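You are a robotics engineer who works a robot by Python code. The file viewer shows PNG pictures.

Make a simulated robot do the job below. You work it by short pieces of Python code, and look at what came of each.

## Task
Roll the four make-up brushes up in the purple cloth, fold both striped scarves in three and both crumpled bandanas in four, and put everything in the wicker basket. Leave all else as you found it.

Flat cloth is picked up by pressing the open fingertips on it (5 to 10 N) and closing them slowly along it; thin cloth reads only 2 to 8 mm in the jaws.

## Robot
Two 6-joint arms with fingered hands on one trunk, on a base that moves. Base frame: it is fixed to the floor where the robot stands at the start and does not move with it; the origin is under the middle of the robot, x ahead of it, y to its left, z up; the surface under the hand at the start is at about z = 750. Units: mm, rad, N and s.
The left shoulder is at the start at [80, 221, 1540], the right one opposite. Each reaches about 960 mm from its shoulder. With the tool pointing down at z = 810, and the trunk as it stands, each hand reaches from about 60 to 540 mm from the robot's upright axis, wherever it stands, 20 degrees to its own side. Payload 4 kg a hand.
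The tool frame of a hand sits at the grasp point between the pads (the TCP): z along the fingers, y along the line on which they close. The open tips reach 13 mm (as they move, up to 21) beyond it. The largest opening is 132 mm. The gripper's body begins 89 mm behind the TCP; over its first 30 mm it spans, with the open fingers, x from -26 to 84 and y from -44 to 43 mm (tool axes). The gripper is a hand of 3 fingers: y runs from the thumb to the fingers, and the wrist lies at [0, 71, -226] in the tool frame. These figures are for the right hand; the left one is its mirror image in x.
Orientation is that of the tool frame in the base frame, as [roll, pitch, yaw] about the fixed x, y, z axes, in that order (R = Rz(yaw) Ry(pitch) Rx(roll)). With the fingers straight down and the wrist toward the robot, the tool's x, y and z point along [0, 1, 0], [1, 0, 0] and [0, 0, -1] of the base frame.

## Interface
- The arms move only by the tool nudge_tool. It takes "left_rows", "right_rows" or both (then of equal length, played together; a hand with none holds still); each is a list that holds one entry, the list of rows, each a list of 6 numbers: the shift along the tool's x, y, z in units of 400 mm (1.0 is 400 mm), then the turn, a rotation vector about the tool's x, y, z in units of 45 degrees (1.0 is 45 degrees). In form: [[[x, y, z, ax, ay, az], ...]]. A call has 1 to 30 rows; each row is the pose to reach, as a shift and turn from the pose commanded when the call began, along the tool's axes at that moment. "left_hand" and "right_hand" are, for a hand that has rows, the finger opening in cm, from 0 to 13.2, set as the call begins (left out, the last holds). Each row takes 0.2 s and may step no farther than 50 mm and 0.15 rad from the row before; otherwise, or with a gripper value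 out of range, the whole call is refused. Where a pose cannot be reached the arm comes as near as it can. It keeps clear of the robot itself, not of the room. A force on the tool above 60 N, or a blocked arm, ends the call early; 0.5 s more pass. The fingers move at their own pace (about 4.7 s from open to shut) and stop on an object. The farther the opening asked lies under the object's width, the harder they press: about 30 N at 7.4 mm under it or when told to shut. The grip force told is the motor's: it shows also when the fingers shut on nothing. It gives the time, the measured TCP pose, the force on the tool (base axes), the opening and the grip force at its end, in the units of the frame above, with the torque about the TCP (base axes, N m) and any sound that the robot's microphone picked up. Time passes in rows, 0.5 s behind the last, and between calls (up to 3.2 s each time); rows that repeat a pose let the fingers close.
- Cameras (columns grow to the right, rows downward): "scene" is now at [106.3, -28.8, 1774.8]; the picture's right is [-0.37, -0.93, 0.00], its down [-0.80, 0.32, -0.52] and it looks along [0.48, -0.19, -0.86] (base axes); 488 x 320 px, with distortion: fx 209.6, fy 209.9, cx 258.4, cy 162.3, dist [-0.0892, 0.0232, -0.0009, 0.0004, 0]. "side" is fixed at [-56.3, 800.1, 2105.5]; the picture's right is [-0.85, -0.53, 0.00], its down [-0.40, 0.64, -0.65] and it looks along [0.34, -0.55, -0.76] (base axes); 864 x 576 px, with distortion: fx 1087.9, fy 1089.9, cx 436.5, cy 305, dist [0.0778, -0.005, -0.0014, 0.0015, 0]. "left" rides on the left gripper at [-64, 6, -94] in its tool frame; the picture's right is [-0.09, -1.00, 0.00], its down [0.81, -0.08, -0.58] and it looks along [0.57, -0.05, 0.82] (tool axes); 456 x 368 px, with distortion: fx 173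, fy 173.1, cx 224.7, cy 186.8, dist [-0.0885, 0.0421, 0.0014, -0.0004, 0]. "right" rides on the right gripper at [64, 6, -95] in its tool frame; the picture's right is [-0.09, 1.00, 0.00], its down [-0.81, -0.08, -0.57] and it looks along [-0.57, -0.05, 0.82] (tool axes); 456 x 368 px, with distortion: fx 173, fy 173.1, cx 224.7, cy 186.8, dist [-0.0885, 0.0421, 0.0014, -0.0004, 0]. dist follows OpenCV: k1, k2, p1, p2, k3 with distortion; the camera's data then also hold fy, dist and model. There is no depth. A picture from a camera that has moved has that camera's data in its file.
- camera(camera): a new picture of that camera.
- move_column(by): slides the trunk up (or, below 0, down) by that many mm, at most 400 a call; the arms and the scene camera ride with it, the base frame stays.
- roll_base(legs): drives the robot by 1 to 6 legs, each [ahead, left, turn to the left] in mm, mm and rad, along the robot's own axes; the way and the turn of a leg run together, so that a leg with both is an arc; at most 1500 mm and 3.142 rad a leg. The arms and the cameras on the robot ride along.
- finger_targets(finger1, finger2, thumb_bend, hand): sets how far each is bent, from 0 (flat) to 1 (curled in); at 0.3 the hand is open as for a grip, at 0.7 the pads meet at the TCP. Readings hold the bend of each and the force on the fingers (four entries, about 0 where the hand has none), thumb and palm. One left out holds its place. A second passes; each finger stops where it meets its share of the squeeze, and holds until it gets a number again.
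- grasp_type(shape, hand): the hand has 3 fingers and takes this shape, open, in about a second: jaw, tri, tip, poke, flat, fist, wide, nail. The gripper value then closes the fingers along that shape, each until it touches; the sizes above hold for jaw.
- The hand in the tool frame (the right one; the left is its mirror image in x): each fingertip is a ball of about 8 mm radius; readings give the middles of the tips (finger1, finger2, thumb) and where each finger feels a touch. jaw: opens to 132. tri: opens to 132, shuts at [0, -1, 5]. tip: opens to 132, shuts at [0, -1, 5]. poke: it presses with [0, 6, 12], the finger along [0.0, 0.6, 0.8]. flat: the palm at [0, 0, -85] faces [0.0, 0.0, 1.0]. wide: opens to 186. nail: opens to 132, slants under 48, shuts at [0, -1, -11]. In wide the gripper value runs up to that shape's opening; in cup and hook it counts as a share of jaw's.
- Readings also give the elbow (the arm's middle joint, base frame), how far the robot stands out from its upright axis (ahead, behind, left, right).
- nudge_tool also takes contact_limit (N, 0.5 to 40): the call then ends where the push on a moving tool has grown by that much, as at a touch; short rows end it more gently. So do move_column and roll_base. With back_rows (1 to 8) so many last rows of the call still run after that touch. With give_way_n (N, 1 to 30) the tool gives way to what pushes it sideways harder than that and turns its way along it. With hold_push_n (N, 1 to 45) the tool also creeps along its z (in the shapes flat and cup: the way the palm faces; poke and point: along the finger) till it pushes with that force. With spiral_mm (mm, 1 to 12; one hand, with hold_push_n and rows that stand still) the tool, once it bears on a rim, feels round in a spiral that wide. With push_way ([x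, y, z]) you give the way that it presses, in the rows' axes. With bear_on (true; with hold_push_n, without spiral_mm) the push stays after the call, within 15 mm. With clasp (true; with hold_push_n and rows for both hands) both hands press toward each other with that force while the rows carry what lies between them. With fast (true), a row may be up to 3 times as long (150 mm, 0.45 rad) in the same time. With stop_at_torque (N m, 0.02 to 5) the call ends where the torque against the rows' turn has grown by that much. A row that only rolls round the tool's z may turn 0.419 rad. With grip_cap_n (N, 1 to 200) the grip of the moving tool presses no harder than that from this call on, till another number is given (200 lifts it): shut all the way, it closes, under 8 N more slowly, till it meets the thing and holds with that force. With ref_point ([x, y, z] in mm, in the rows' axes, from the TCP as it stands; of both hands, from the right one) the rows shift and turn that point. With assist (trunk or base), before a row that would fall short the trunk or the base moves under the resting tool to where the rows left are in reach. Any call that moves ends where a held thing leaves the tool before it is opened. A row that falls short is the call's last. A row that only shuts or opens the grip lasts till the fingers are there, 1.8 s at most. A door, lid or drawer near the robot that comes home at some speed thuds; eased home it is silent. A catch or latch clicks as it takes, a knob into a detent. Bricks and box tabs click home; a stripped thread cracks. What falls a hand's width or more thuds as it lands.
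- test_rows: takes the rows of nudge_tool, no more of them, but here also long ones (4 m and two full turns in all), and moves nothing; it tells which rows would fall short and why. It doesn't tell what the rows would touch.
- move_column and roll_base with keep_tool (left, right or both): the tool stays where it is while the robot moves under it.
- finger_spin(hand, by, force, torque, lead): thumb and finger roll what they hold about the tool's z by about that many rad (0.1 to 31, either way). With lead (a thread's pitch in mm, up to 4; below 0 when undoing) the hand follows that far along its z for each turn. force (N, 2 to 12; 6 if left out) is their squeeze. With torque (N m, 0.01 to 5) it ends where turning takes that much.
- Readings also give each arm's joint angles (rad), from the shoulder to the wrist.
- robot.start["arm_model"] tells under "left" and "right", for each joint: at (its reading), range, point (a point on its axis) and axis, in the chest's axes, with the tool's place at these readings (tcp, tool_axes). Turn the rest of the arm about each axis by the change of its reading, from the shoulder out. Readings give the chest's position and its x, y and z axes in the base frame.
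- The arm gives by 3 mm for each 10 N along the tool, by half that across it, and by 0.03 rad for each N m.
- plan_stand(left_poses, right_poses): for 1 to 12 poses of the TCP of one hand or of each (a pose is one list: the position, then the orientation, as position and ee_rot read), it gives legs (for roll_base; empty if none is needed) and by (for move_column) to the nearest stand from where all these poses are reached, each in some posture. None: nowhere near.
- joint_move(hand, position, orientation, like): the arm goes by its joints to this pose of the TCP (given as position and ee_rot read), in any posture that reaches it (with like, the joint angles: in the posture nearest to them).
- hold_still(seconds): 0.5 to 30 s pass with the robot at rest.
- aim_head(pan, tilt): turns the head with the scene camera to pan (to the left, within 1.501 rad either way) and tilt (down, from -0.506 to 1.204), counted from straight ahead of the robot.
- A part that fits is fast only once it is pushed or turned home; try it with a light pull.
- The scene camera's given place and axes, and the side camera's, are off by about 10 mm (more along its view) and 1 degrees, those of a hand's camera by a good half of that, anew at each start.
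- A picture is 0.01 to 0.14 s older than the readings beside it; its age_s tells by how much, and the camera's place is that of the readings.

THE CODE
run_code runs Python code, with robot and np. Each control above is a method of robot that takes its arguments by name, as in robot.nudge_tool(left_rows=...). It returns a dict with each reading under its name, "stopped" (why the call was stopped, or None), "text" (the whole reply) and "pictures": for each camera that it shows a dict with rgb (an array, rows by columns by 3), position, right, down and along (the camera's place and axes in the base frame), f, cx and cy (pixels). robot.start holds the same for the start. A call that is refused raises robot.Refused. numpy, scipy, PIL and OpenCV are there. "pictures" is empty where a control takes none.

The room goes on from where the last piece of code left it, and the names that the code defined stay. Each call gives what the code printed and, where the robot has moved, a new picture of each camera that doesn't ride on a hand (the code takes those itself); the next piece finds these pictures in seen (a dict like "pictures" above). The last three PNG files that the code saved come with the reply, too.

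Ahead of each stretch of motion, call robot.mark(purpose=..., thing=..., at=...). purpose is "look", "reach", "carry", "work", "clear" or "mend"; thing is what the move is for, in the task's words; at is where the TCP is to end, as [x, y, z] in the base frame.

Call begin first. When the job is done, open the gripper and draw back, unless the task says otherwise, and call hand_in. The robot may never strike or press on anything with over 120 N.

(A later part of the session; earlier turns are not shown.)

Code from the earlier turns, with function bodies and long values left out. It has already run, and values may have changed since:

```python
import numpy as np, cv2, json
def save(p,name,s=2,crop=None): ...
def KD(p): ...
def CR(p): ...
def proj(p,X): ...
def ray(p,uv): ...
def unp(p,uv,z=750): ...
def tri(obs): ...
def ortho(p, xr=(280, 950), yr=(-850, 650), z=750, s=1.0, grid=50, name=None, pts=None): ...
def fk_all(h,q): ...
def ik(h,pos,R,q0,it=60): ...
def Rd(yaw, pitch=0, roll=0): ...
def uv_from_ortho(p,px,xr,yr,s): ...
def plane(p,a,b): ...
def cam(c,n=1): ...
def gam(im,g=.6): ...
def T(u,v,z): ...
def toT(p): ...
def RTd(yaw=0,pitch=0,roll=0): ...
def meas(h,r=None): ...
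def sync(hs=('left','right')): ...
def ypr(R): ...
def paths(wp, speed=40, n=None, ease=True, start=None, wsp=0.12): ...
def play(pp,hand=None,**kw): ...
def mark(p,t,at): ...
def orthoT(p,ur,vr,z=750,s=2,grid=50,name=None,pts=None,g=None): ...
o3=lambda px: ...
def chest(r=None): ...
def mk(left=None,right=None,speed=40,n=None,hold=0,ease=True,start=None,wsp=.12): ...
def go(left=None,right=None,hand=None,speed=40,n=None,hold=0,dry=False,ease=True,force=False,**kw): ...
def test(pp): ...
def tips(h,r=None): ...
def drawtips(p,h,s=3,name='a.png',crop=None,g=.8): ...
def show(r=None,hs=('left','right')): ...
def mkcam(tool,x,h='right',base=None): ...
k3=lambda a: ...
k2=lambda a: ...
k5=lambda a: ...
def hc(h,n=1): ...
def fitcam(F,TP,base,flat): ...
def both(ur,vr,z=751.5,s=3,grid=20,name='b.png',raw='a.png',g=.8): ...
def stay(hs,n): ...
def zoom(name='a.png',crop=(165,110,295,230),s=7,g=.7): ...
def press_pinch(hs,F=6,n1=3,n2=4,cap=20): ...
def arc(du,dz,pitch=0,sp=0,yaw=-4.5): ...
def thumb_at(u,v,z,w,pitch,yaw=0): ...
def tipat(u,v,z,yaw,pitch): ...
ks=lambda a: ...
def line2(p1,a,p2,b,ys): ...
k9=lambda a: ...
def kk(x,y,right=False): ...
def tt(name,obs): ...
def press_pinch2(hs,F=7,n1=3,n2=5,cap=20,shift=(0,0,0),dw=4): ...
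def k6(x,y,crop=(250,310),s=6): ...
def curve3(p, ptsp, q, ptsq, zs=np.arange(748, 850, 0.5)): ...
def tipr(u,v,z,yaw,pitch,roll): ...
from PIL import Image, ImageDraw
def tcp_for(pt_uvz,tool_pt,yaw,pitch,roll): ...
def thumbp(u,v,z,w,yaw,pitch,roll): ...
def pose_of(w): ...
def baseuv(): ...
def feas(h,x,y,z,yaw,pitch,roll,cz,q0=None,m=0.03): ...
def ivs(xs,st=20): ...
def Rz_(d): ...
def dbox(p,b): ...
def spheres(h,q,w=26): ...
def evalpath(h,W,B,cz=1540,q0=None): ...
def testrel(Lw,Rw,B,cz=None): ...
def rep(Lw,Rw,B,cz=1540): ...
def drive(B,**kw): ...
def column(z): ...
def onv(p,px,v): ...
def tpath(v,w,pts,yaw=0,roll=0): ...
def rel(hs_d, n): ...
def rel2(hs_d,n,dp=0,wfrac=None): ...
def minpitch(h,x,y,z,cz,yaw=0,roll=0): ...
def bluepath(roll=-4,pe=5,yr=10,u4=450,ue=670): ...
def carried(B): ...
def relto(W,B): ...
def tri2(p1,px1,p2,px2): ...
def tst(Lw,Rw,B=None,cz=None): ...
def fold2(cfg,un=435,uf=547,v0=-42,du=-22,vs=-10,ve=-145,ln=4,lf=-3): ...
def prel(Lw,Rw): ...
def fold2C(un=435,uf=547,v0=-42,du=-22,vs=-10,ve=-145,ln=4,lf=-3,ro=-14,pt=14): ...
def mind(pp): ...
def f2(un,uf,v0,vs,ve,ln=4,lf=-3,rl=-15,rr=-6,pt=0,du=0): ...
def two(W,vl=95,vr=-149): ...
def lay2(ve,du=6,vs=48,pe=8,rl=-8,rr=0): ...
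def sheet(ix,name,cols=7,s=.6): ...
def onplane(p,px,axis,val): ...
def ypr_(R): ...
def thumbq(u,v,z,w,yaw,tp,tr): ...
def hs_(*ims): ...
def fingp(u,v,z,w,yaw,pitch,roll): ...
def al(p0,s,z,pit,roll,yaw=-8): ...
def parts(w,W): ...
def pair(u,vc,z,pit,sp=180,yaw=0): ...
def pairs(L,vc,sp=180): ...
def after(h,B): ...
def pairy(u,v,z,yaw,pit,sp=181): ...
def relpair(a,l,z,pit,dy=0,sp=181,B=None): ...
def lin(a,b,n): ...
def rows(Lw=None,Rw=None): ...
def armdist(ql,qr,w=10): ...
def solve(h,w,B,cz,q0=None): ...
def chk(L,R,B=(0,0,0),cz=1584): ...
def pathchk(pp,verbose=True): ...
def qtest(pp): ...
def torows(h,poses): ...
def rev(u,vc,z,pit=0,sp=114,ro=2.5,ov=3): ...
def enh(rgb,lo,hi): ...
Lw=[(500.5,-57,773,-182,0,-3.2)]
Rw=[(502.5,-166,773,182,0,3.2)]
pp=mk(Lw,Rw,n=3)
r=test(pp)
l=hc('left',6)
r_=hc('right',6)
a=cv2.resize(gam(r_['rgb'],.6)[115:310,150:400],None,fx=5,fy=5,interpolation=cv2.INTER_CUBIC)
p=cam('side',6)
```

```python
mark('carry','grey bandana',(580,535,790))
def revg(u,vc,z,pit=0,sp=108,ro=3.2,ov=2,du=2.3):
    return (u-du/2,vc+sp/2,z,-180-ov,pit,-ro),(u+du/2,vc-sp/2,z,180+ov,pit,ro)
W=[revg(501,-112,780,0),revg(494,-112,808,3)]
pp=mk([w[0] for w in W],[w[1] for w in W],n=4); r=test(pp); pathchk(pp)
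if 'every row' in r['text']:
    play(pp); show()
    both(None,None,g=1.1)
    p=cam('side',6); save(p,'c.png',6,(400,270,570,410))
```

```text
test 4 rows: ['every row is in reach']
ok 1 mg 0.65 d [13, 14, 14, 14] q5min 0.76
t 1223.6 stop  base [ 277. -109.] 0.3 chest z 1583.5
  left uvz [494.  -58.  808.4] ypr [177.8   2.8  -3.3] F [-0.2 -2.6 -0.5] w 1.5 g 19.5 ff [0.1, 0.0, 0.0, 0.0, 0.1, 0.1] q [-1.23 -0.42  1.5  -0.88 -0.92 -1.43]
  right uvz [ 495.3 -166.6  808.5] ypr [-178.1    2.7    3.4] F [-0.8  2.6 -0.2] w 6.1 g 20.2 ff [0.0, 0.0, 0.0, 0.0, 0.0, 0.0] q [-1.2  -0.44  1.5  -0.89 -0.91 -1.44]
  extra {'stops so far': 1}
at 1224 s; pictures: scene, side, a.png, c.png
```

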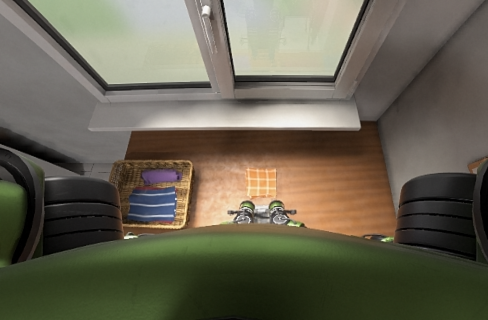

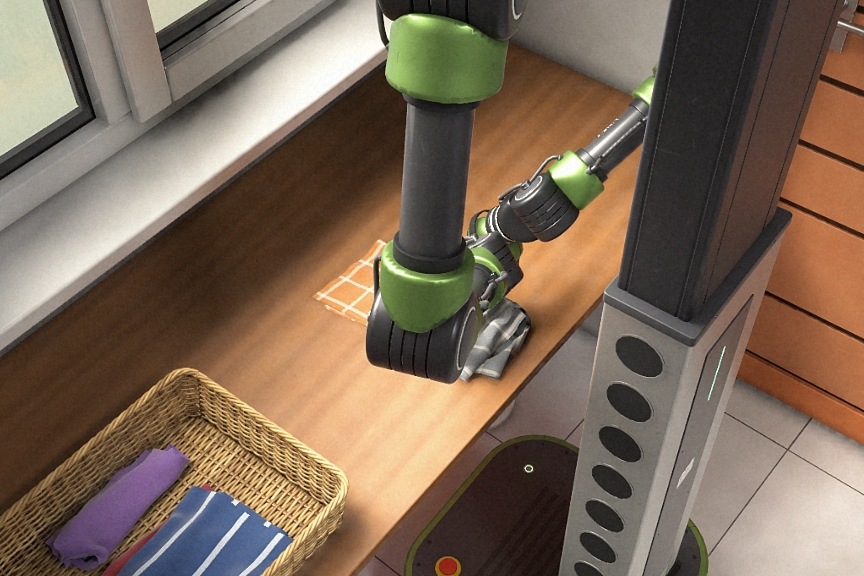

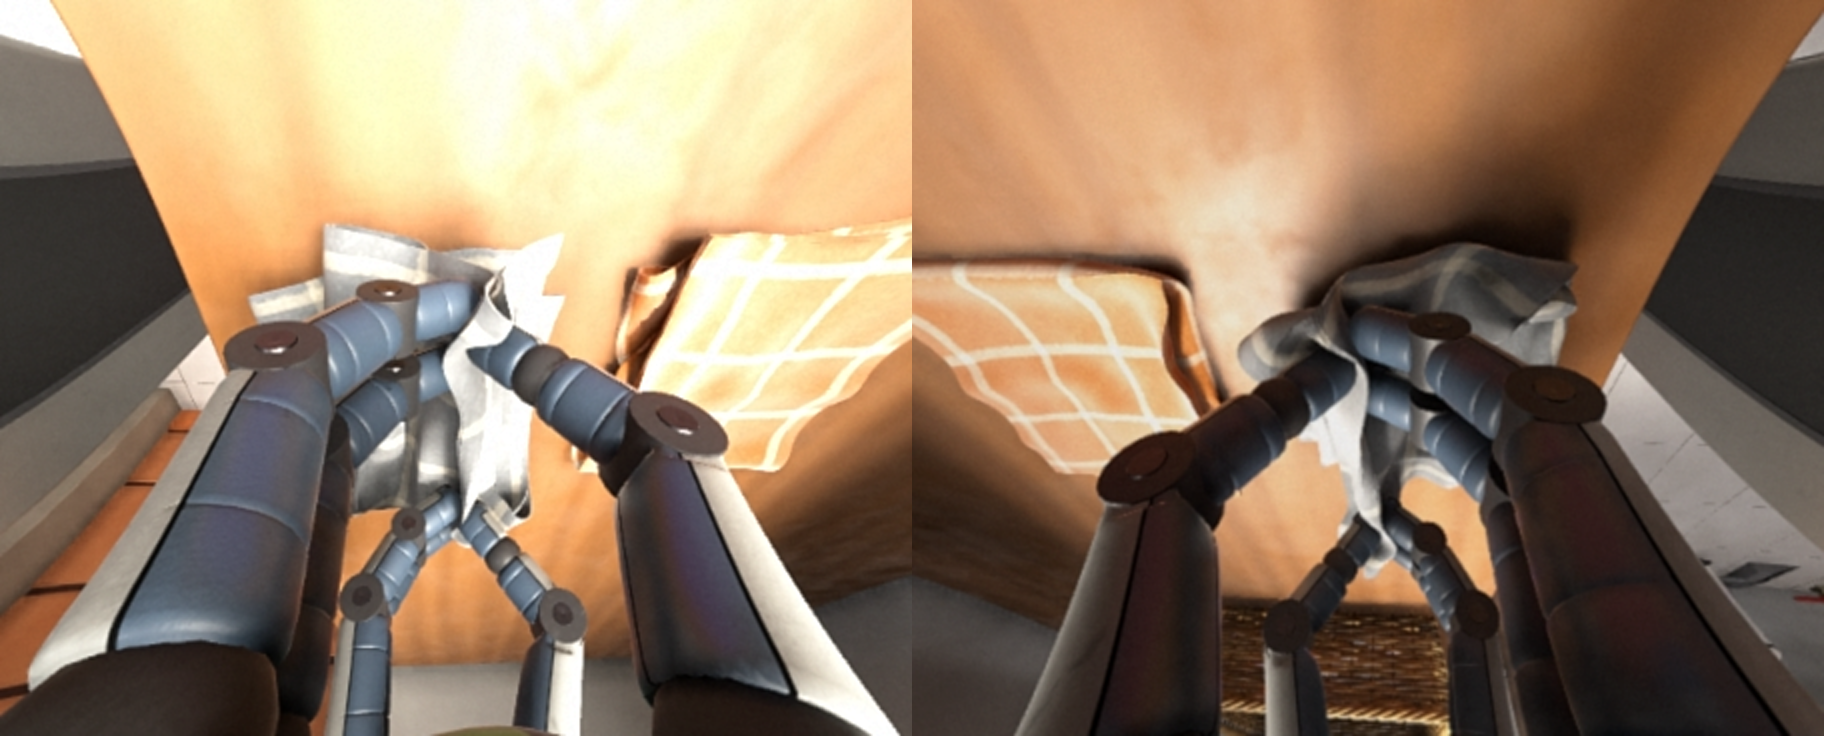

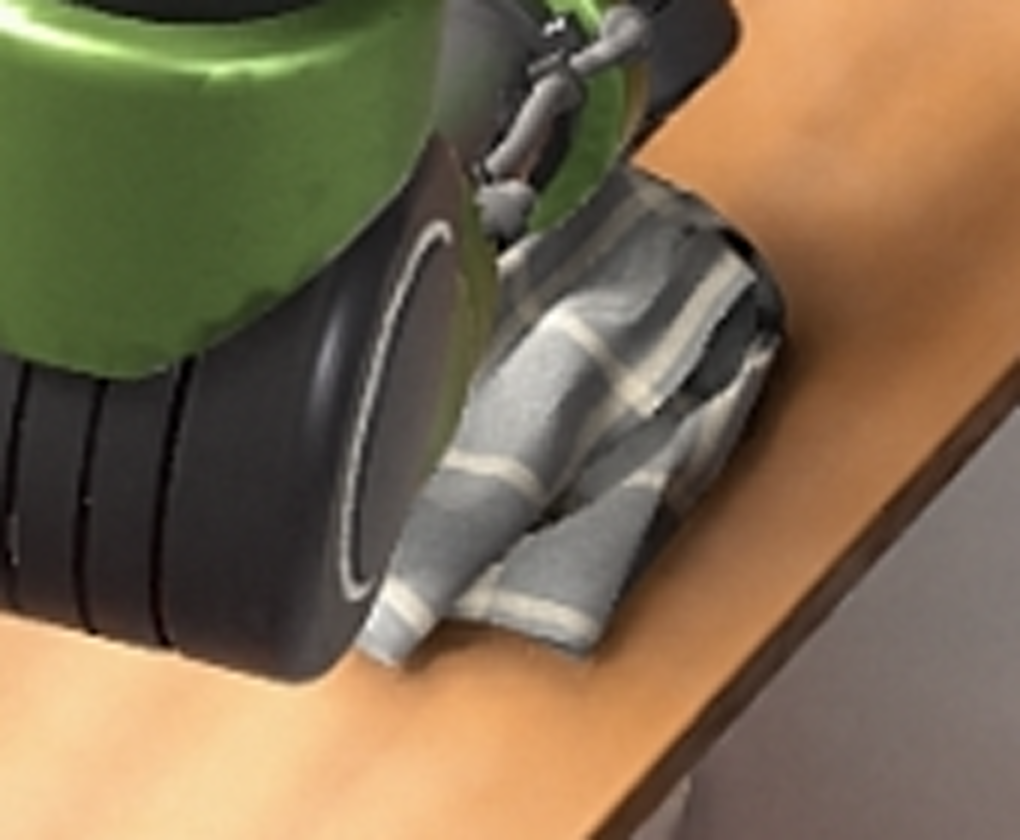

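```python
def revg(u,vc,z,pit=0,sp=106,ro=3.4,ov=2,du=2.0):
    return (u-du/2,vc+sp/2,z,-180-ov,pit,-ro),(u+du/2,vc-sp/2,z,180+ov,pit,ro)
Bk=(276,448,0.3)
for s in [(530,538,985,10),(490,538,890,15),(510,538,850,20),(560,538,805,25),(572,538,785,15),(595,538,776,0)]:
    print(s,chk(*revg(*s),B=Bk))
W=[revg(478,-111,855,5),revg(490,-85,920,8),revg(530,-30,985,10)]
pp=mk([w[0] for w in W],[w[1] for w in W],speed=22); r=test(pp); pathchk(pp)
if 'every row' in r['text']:
    play(pp); show()
    both(None,None,g=1.0)
    p=cam('side',6); save(p,'c.png',4,(330,230,570,440))
```

```text
(530, 538, 985, 10) 11 mg 0.37 0.58 d 12 wr-wr qL [-0.7 -0.8  2.2 -0.7 -0.8 -2. ] qR [-1.3 -0.3  2.  -0.8 -1.3 -1.8]
(490, 538, 890, 15) 11 mg 0.42 0.35 d 11 wr-wr qL [-1.4 -0.7  1.8 -1.1 -1.1 -1.2] qR [-1.5 -0.3  1.6 -1.  -1.3 -1.4]
(510, 538, 850, 20) 11 mg 0.50 0.36 d 9 wr-wr qL [-1.4 -0.6  1.6 -1.2 -1.1 -1.1] qR [-1.5 -0.2  1.4 -1.1 -1.3 -1.2]
(560, 538, 805, 25) 11 mg 0.65 0.49 d 8 wr-wr qL [-0.9 -0.5  1.3 -1.7 -0.8 -0.9] qR [-1.4 -0.1  1.1 -1.3 -1.1 -1. ]
(572, 538, 785, 15) 11 mg 0.70 0.67 d 11 wr-wr qL [-0.6 -0.4  1.3 -1.6 -0.4 -1.2] qR [-1.2 -0.1  1.1 -1.2 -0.9 -1.2]
(595, 538, 776, 0) 11 mg 0.59 0.92 d 14 wr-wr qL [-0.4 -0.3  1.3 -0.5 -0.4 -2.4] qR [-0.9 -0.   1.1 -0.8 -0.7 -1.6]
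test 12 rows: ['every row is in reach']
ok 1 mg 0.39 d [14, 14, 13, 12, 12, 12, 12, 12, 12, 12, 12, 12] q5min 0.86
t 1226.7 stop  base [ 277. -109.] 0.3 chest z 1583.5
  left uvz [530.   23.9 984.7] ypr [178.1   9.8  -3.7] F [-1.2 -2.5  0.6] w 1.1 g 19.6 ff [0.0, 0.0, 0.0, 0.0, 0.0, 0.0] q [-0.83 -0.77  2.18 -0.77 -0.85 -1.96]
  right uvz [531.5 -84.1 984.9] ypr [-178.1    9.7    3.3] F [-0.8  1.8  0. ] w 5.9 g 20.3 ff [0.0, 0.0, 0.0, 0.0, 0.0, 0.0] q [-1.29 -0.38  1.98 -0.83 -1.32 -1.76]
  extra {'stops so far': 1}
at 1228 s; pictures: scene, side, a.png, c.png
```

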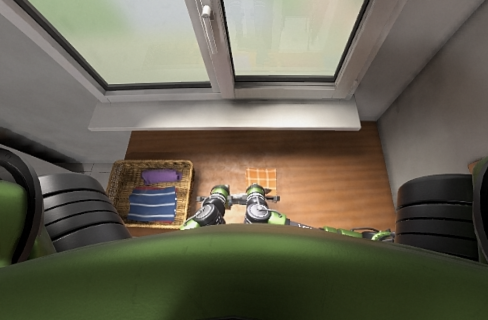

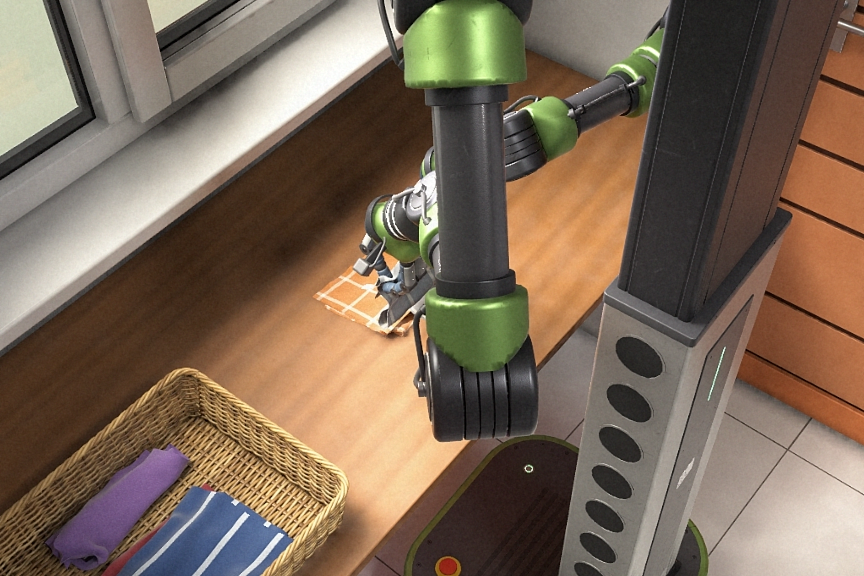

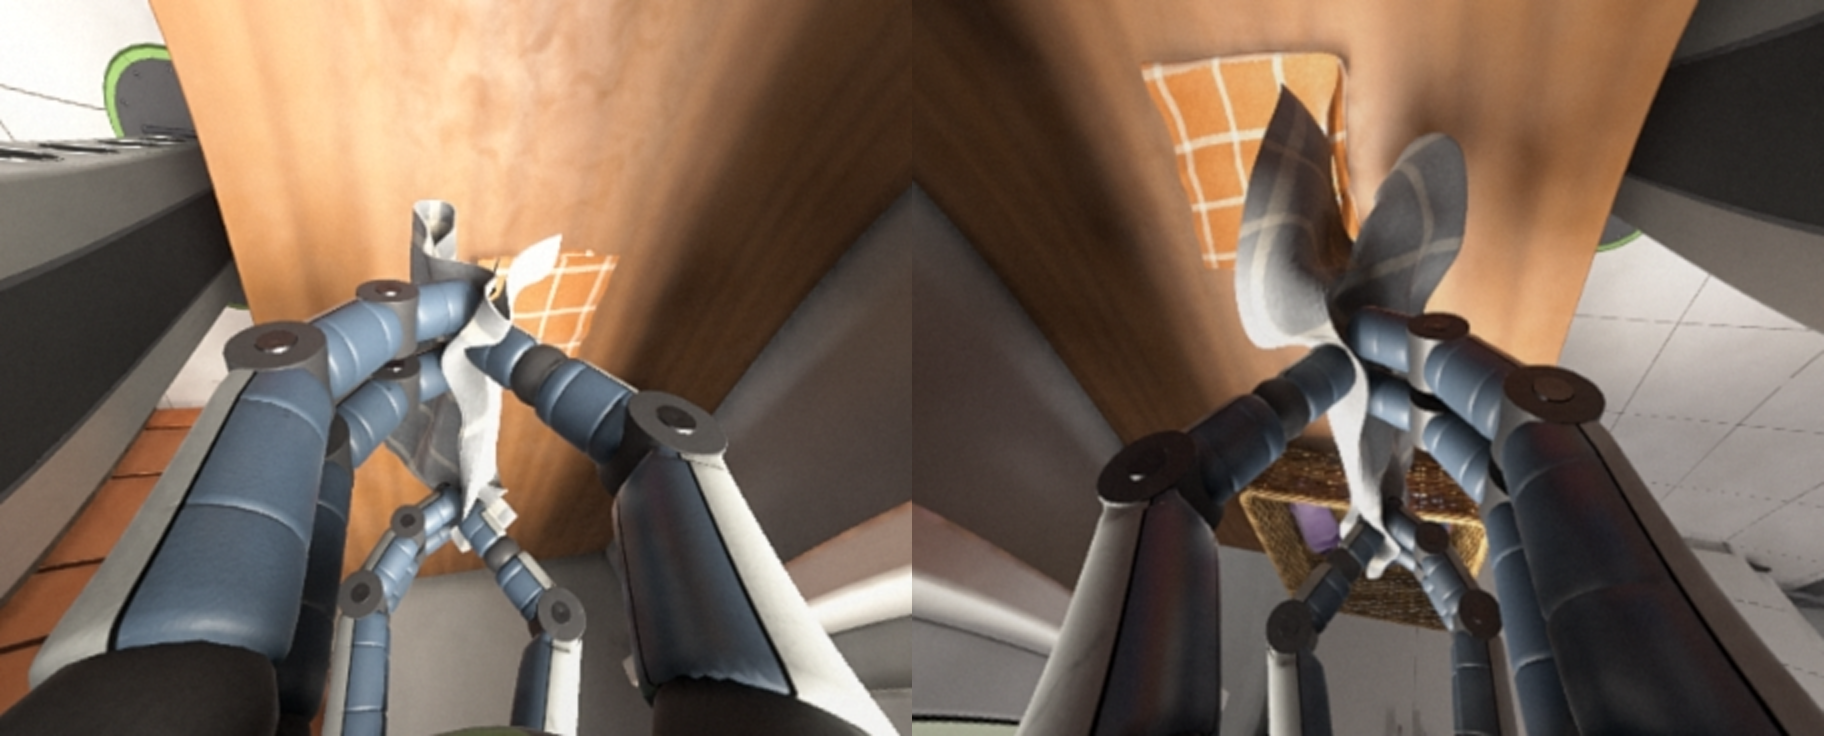

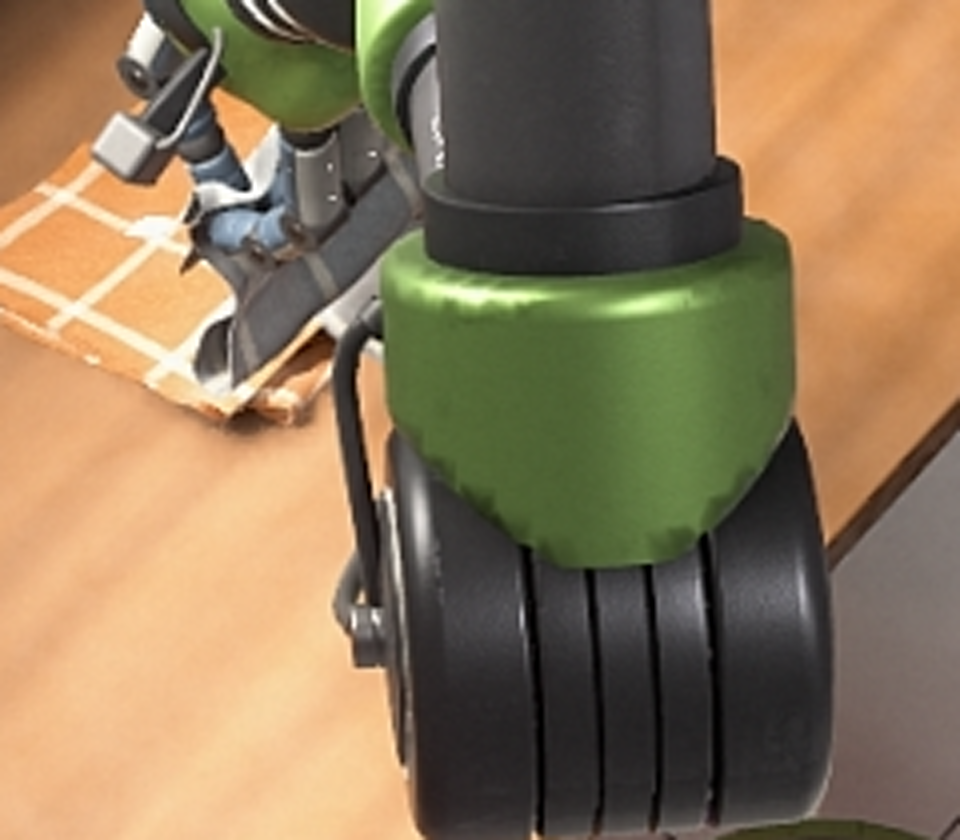

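```python
l=hc('left',6); r_=hc('right',6)
a=cv2.resize(gam(l['rgb'],.8)[80:300,160:320],None,fx=5,fy=5,interpolation=cv2.INTER_CUBIC)
b_=cv2.resize(gam(r_['rgb'],.55)[20:310,130:310],None,fx=4,fy=4,interpolation=cv2.INTER_CUBIC)
Image.fromarray(a).save('a.png'); Image.fromarray(b_).save('b.png')
p=cam('scene',6); save(p,'c.png',8,(180,160,300,235))
for nm,px in [('flap tip',((1283-912)/2,44)),('wing2 end',((1440-912)/2,68)),('flap bulge',((1240-912)/2,150))]:
    print(nm,[onplane(r_,px,2,z) for z in (950,900,850,800,770)])
print([onplane(l,(217,101),2,z) for z in (930,900,880,860)])
```

```text
flap tip [array([ 558., -158.,  950.]), array([ 576., -161.,  900.]), array([ 594., -163.,  850.]), array([ 612., -166.,  800.]), array([ 622., -168.,  770.])]
wing2 end [array([ 513., -144.,  950.]), array([ 512., -141.,  900.]), array([ 512., -138.,  850.]), array([ 511., -135.,  800.]), array([ 510., -133.,  770.])]
flap bulge [array([591., -90., 950.]), array([622., -65., 900.]), array([654., -39., 850.]), array([686., -14., 800.]), array([705.,   1., 770.])]
[array([527.,  55., 930.]), array([531.,  48., 900.]), array([533.,  43., 880.]), array([536.,  39., 860.])]
at 1229 s; pictures: a.png, b.png, c.png
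```

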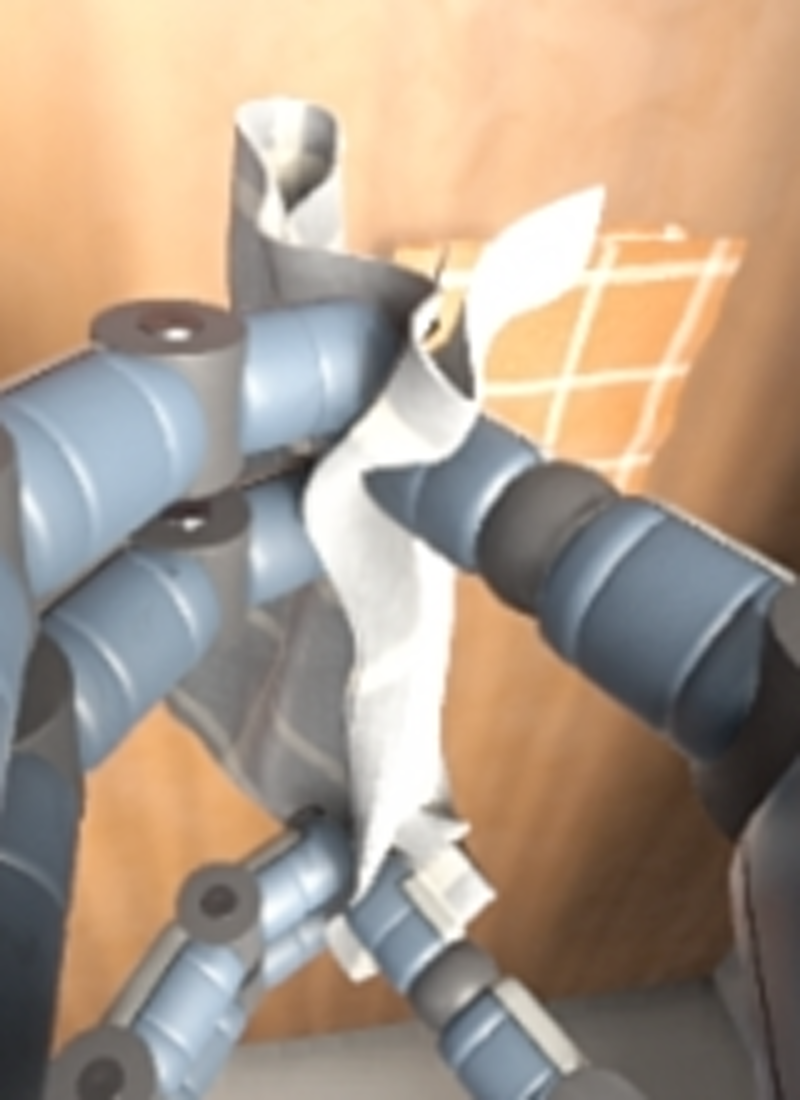

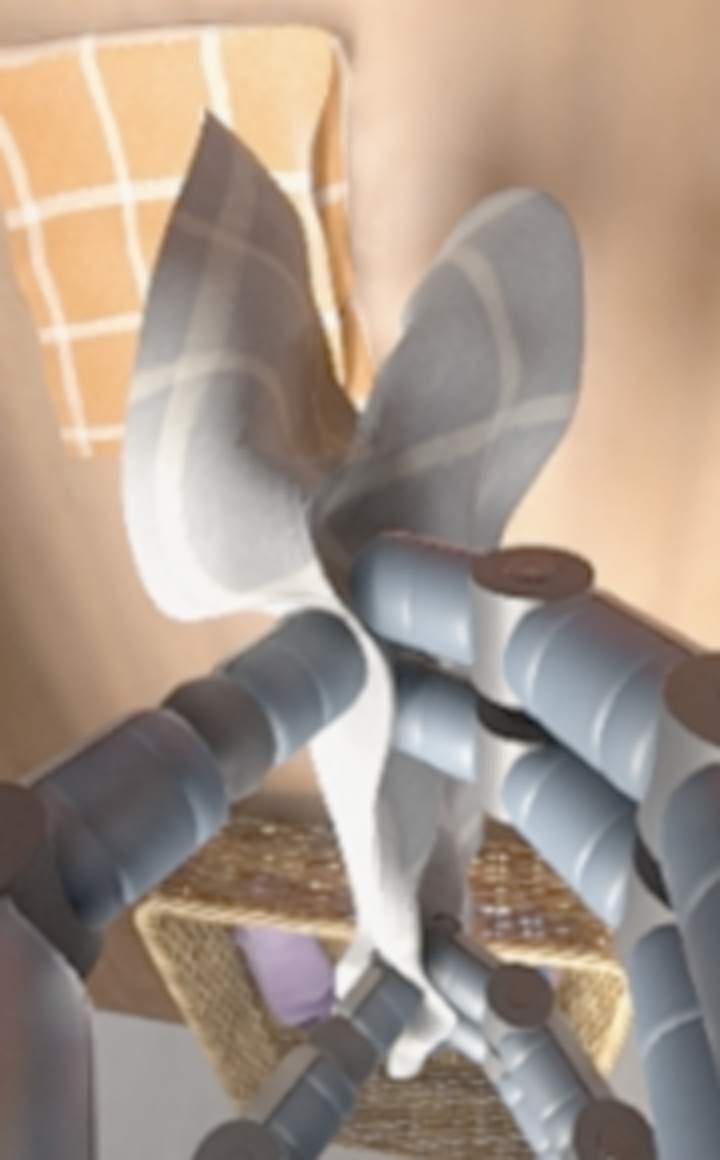

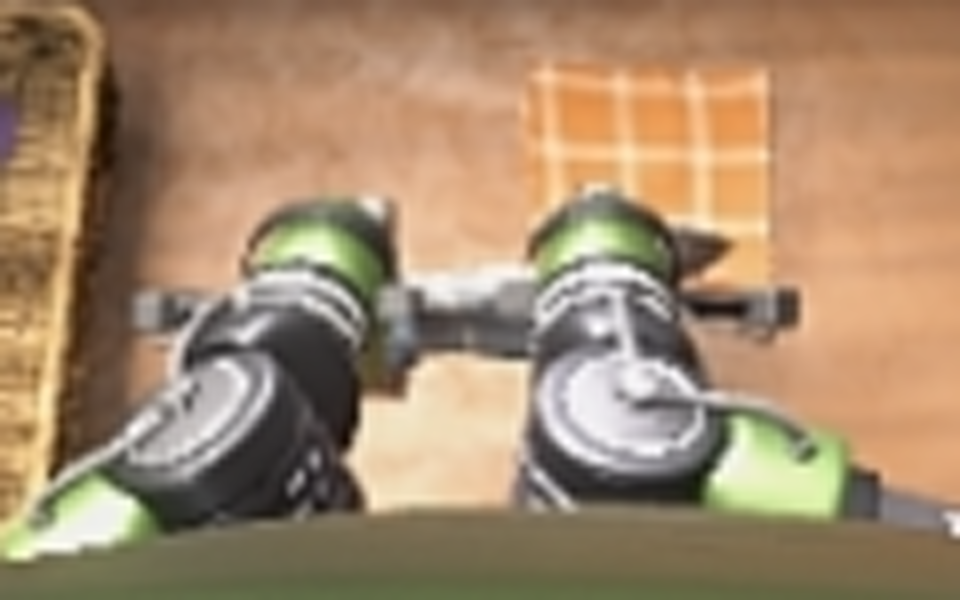

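```python
from scipy.optimize import minimize
QL0=np.array([-1.1,-0.4,0,1.4,-0.3,-1.7,-0.4]);QR0=np.array([-0.9,0.1,0,1.0,0.8,-0.6,2.0])
def ceval(a,l,z,x,sp=100,cz=1584,hd=0):
    pl,pr,rl,rr=x
    B=(0,0,hd)
    ql,ol,ml=solve('left',(a-sp/2,l,z,-90,pl,rl),B,cz,QL0.copy()); qr,orr,mr=solve('right',(a+sp/2,l,z,-90,pr,rr),B,cz,QR0.copy())
    d=armdist(ql,qr)[0]
    return (ml if ol else -1),(mr if orr else -1),d,abs(qr[5])
def cbest(a,l,z,sp=100,cz=1584,hd=0,wt=0.0008):
    best=None
    def f(x):
        ml,mr,d,q5=ceval(a,l,z,x,sp,cz,hd)
        return -min(ml,mr,0.25,q5*0.8)*100-min(d,14)*2+wt*10*(x@x)
    r=minimize(f,np.array([6,-2,-4,0.]) if z<850 else np.array([20,10,-14,-6.]),method='Nelder-Mead',options=dict(maxfev=120,xatol=.5,fatol=.1,initial_simplex=None))
    return np.round(r.x),np.round(ceval(a,l,z,r.x,sp,cz,hd),2)
import time; t0=time.time()
for a in (190,250):
    for l in (90,170,260):
        for z in (770,1010):
            print(a,l,z,*cbest(a,l,z))
print(time.time()-t0)
```

```text
190 90 770 [ 7. -2. -4. -0.] [ 0.4   0.92 14.45  0.59]
190 90 1010 [ 5. -5. -1.  3.] [-1.    0.56 20.52  1.2 ]
190 170 770 [ 7. -2. -4. -0.] [ 0.49  0.74 14.44  0.47]
190 170 1010 [  9.   0. -16.  -4.] [ 0.21  0.33 17.86  1.21]
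190 260 770 [ 8. -2. -4. -0.] [ 0.52 -1.   14.45  0.25]
190 260 1010 [ -3. -19.  -1. -10.] [ 0.25  0.25 15.88  1.3 ]
250 90 770 [ 7. -2. -4. -0.] [ 0.45  0.87 14.44  0.67]
250 90 1010 [ 16.   9. -23.  -4.] [ 0.26  0.59 23.93  1.19]
250 170 770 [ 7. -2. -4. -0.] [ 0.59  0.53 14.44  0.51]
250 170 1010 [  8.  -2. -13. -10.] [ 0.25  0.43 14.8   1.33]
250 260 770 [ 8. -3. -4. -0.] [ 0.64 -1.   14.52  0.28]
250 260 1010 [ 6. -4. -0.  3.] [ 0.27  0.47 14.78  1.09]
8.308959722518921
at 1229 s; pictures: none, as the robot has not moved
```

```python
Bn=(205,-135,0.3)
seq=[(405,-180,985,8),(405,-175,940,8),(420,-120,885,10),(440,-60,840,14),(468,10,800,20),(486,52,780,20),(487,54,768,2),(507,54,765,0)]
for s in seq: print(s,chk(*revg(*s),B=Bn))
W=[revg(*s) for s in seq]
print(tst([w[0] for w in W],[w[1] for w in W],Bn))
for u,v,z in [(470,-25,765),(470,-25,1010)]:
    print(cbest(u-Bn[0],v-Bn[1],z))
```

```text
(405, -180, 985, 8) 11 mg 0.40 0.39 d 12 wr-wr qL [-1.5 -0.5  2.1 -0.8 -1.4 -1.6] qR [-1.4 -0.7  2.2 -0.8 -1.3 -1.6]
(405, -175, 940, 8) 11 mg 0.41 0.46 d 12 wr-wr qL [-1.5 -0.5  1.9 -0.8 -1.3 -1.5] qR [-1.4 -0.7  2.  -0.9 -1.2 -1.5]
(420, -120, 885, 10) 11 mg 0.50 0.48 d 12 wr-wr qL [-1.4 -0.6  1.8 -0.9 -1.1 -1.4] qR [-1.4 -0.5  1.7 -0.9 -1.2 -1.4]
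(440, -60, 840, 14) 11 mg 0.54 0.45 d 11 wr-wr qL [-1.2 -0.6  1.6 -1.2 -0.9 -1.3] qR [-1.4 -0.3  1.4 -1.  -1.2 -1.3]
(468, 10, 800, 20) 11 mg 0.28 0.44 d 9 wr-wr qL [-0.2 -0.6  1.4 -2.6 -0.3 -0.4] qR [-1.4  0.   1.  -1.2 -1.1 -1.1]
(486, 52, 780, 20) 10 mg 0.65 0.00 d 99 sh-el qL [ 0.5 -0.5  1.3  1.9 -0.5  0.9] qR [-1.5  2.2  0.  -1.8 -1.1  3. ]
(487, 54, 768, 2) 01 mg 0.00 0.66 d 27 pipf1-body qL [ 0.4 -0.4  1.4  0.8 -0.5 -3. ] qR [-1.2  0.2  0.7 -1.  -0.8 -1.3]
(507, 54, 765, 0) 01 mg 0.00 0.63 d 6 pipf1-body qL [ 0.3 -0.3  1.4  0.6 -0.5 -3. ] qR [-1.1  0.2  0.7 -0.9 -0.8 -1.3]
['left hand would fall short: row 6, 7, 8 (row 6: joint 4 at its end (1 is at the shoulder); short by 46.0 mm and 0.0 rad; another posture of the arm re']
(array([ 7., -2., -4., -0.]), array([ 0.51,  0.72, 14.44,  0.63]))
(array([  8.,   4., -22.,  -1.]), array([ 0.25,  0.63, 17.8 ,  1.2 ]))
at 1229 s; pictures: scene, side
```

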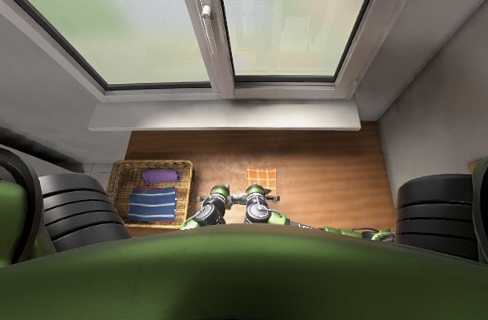

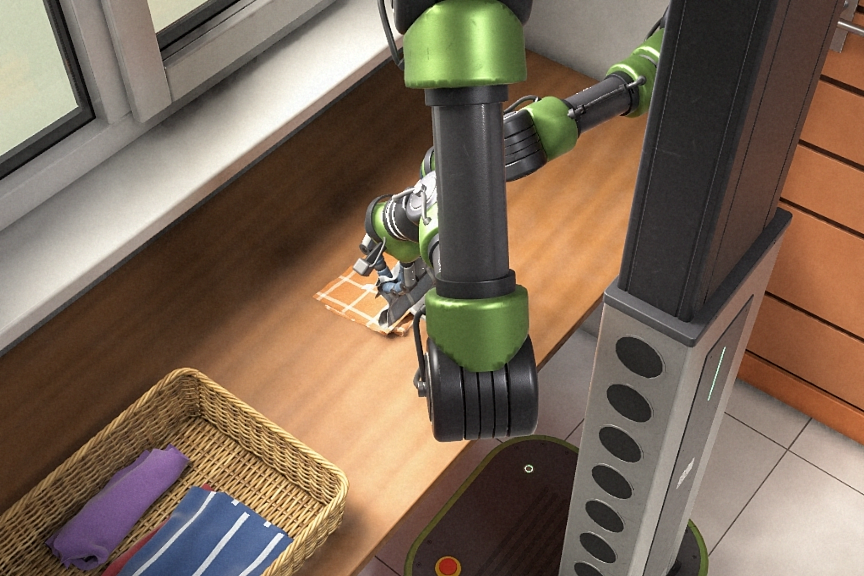

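```python
for Bn in [(222,-45,0.3),(235,-30,0.3)]:
    seq=[(410,-175,985,6),(410,-170,940,6),(424,-115,885,8),(443,-58,840,12),(470,10,800,18),(486,50,780,18),(487,52,768,2),(507,52,765,0)]
    for s in seq: print(s,chk(*revg(*s),B=Bn))
    W=[revg(*s) for s in seq]
    print(tst([w[0] for w in W],[w[1] for w in W],Bn))
```

```text
(410, -175, 985, 6) 11 mg 0.36 0.19 d 13 wr-wr qL [-1.5 -0.3  1.9 -0.8 -1.5 -1.7] qR [-0.9 -1.   2.2 -0.8 -0.8 -1.8]
(410, -170, 940, 6) 11 mg 0.36 0.25 d 13 wr-wr qL [-1.5 -0.3  1.8 -0.8 -1.4 -1.6] qR [-1.  -0.9  2.1 -0.9 -0.8 -1.7]
(424, -115, 885, 8) 11 mg 0.40 0.46 d 12 wr-wr qL [-1.5 -0.4  1.7 -0.9 -1.3 -1.4] qR [-1.3 -0.7  1.8 -0.9 -1.  -1.4]
(443, -58, 840, 12) 11 mg 0.46 0.50 d 11 wr-wr qL [-1.4 -0.4  1.6 -1.  -1.1 -1.3] qR [-1.4 -0.5  1.6 -1.  -1.1 -1.3]
(470, 10, 800, 18) 11 mg 0.62 0.46 d 10 wr-wr qL [-1.2 -0.5  1.4 -1.3 -0.9 -1. ] qR [-1.4 -0.2  1.2 -1.2 -1.1 -1.1]
(486, 50, 780, 18) 11 mg 0.66 0.50 d 10 wr-wr qL [-0.9 -0.5  1.3 -1.6 -0.7 -1. ] qR [-1.4 -0.1  1.  -1.2 -1.1 -1. ]
(487, 52, 768, 2) 11 mg 0.71 0.72 d 13 wr-wr qL [-0.5 -0.4  1.4 -0.9 -0.3 -1.9] qR [-1.2 -0.1  1.1 -0.9 -0.8 -1.4]
(507, 52, 765, 0) 11 mg 0.76 0.81 d 14 wr-wr qL [-0.4 -0.4  1.3 -0.6 -0.3 -2.2] qR [-1.1 -0.1  1.  -0.9 -0.8 -1.5]
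['every row is in reach']
(410, -175, 985, 6) 11 mg 0.31 0.13 d 13 wr-wr qL [-1.6 -0.2  1.9 -0.8 -1.6 -1.6] qR [-0.9 -1.   2.2 -0.8 -0.8 -1.7]
(410, -170, 940, 6) 11 mg 0.31 0.21 d 13 wr-wr qL [-1.6 -0.2  1.7 -0.8 -1.5 -1.5] qR [-1.2 -0.9  2.1 -0.9 -0.9 -1.5]
(424, -115, 885, 8) 11 mg 0.34 0.42 d 12 wr-wr qL [-1.5 -0.3  1.7 -0.9 -1.3 -1.4] qR [-1.4 -0.7  1.9 -0.9 -1.1 -1.3]
(443, -58, 840, 12) 11 mg 0.38 0.42 d 11 wr-wr qL [-1.5 -0.4  1.5 -1.  -1.2 -1.2] qR [-1.4 -0.5  1.6 -1.  -1.1 -1.2]
(470, 10, 800, 18) 11 mg 0.48 0.41 d 10 wr-wr qL [-1.4 -0.5  1.4 -1.2 -1.1 -1. ] qR [-1.5 -0.3  1.3 -1.2 -1.1 -1.1]
(486, 50, 780, 18) 11 mg 0.67 0.46 d 10 wr-wr qL [-1.1 -0.5  1.3 -1.4 -0.8 -1. ] qR [-1.4 -0.1  1.1 -1.2 -1.1 -1. ]
(487, 52, 768, 2) 11 mg 0.71 0.69 d 13 wr-wr qL [-0.6 -0.4  1.4 -1.  -0.4 -1.7] qR [-1.2 -0.1  1.1 -0.9 -0.8 -1.4]
(507, 52, 765, 0) 11 mg 0.76 0.79 d 14 wr-wr qL [-0.5 -0.4  1.3 -0.8 -0.4 -2. ] qR [-1.1 -0.1  1.1 -0.9 -0.8 -1.5]
['every row is in reach']
at 1229 s; pictures: scene, side
```

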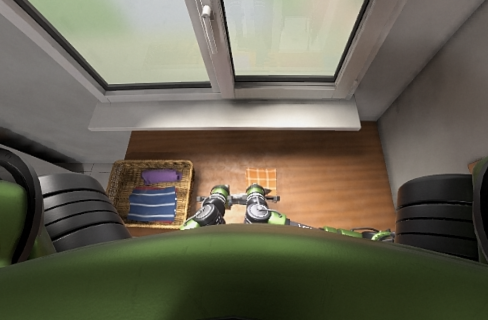

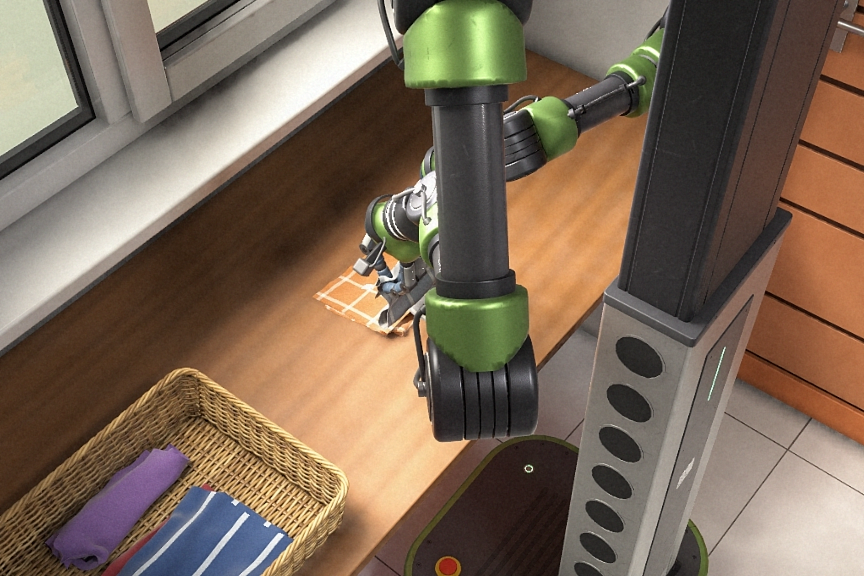

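```python
mark('mend','grey bandana',(486,50,770))
r=drive((222,-45,0.3)); show()
p=cam('side',4); save(p,'c.png',3,(250,220,600,500))
W=[revg(440,-70,985,8),revg(412,-172,975,6)]
pp=mk([w[0] for w in W],[w[1] for w in W],speed=26); r=test(pp); pathchk(pp)
if 'every row' in r['text']:
    play(pp); show()
    both(None,None,g=.8)
    p=cam('side',4); save(p,'b.png',3,(330,180,680,460))
```

```text
t 1230.7 stop  base [227. -45.] -0.1 chest z 1583.5
  left uvz [476.6  87.4 984.9] ypr [177.9  10.   -3.4] F [-0.6 -2.7  0.5] w 1.1 g 19.6 ff [0.0, 0.1, 0.0, 0.1, 0.0, 0.0] q [-0.85 -0.77  2.18 -0.78 -0.86 -1.95]
  right uvz [477.7 -20.4 984.6] ypr [-178.1    9.7    3.4] F [-0.6  1.9  0.2] w 5.9 g 20.1 ff [0.0, 0.0, 0.0, 0.0, 0.0, 0.0] q [-1.29 -0.38  1.98 -0.83 -1.32 -1.76]
  extra {'stops so far': 1}
test 10 rows: ['every row is in reach']
ok 1 mg 0.21 d [13, 13, 13, 12, 12, 12, 12, 12, 13, 13] q5min 0.83
t 1234.8 stop  base [227. -45.] -0.1 chest z 1583.5
  left uvz [ 409.9 -118.6  975. ] ypr [178.2   6.2  -3.3] F [-0.3 -2.2  0.2] w 1.1 g 20.1 ff [0.0, 0.0, 0.0, 0.0, 0.0, 0.1] q [-1.52 -0.27  1.89 -0.8  -1.51 -1.62]
  right uvz [ 411.6 -225.1  975.5] ypr [-178.2    6.3    3.4] F [-0.7  1.5 -0.4] w 5.9 g 20.0 ff [0.0, 0.1, 0.1, 0.0, 0.0, 0.0] q [-1.07 -0.95  2.2  -0.85 -0.94 -1.66]
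  extra {'stops so far': 1}
at 1235 s; pictures: scene, side, c.png, a.png, b.png
```

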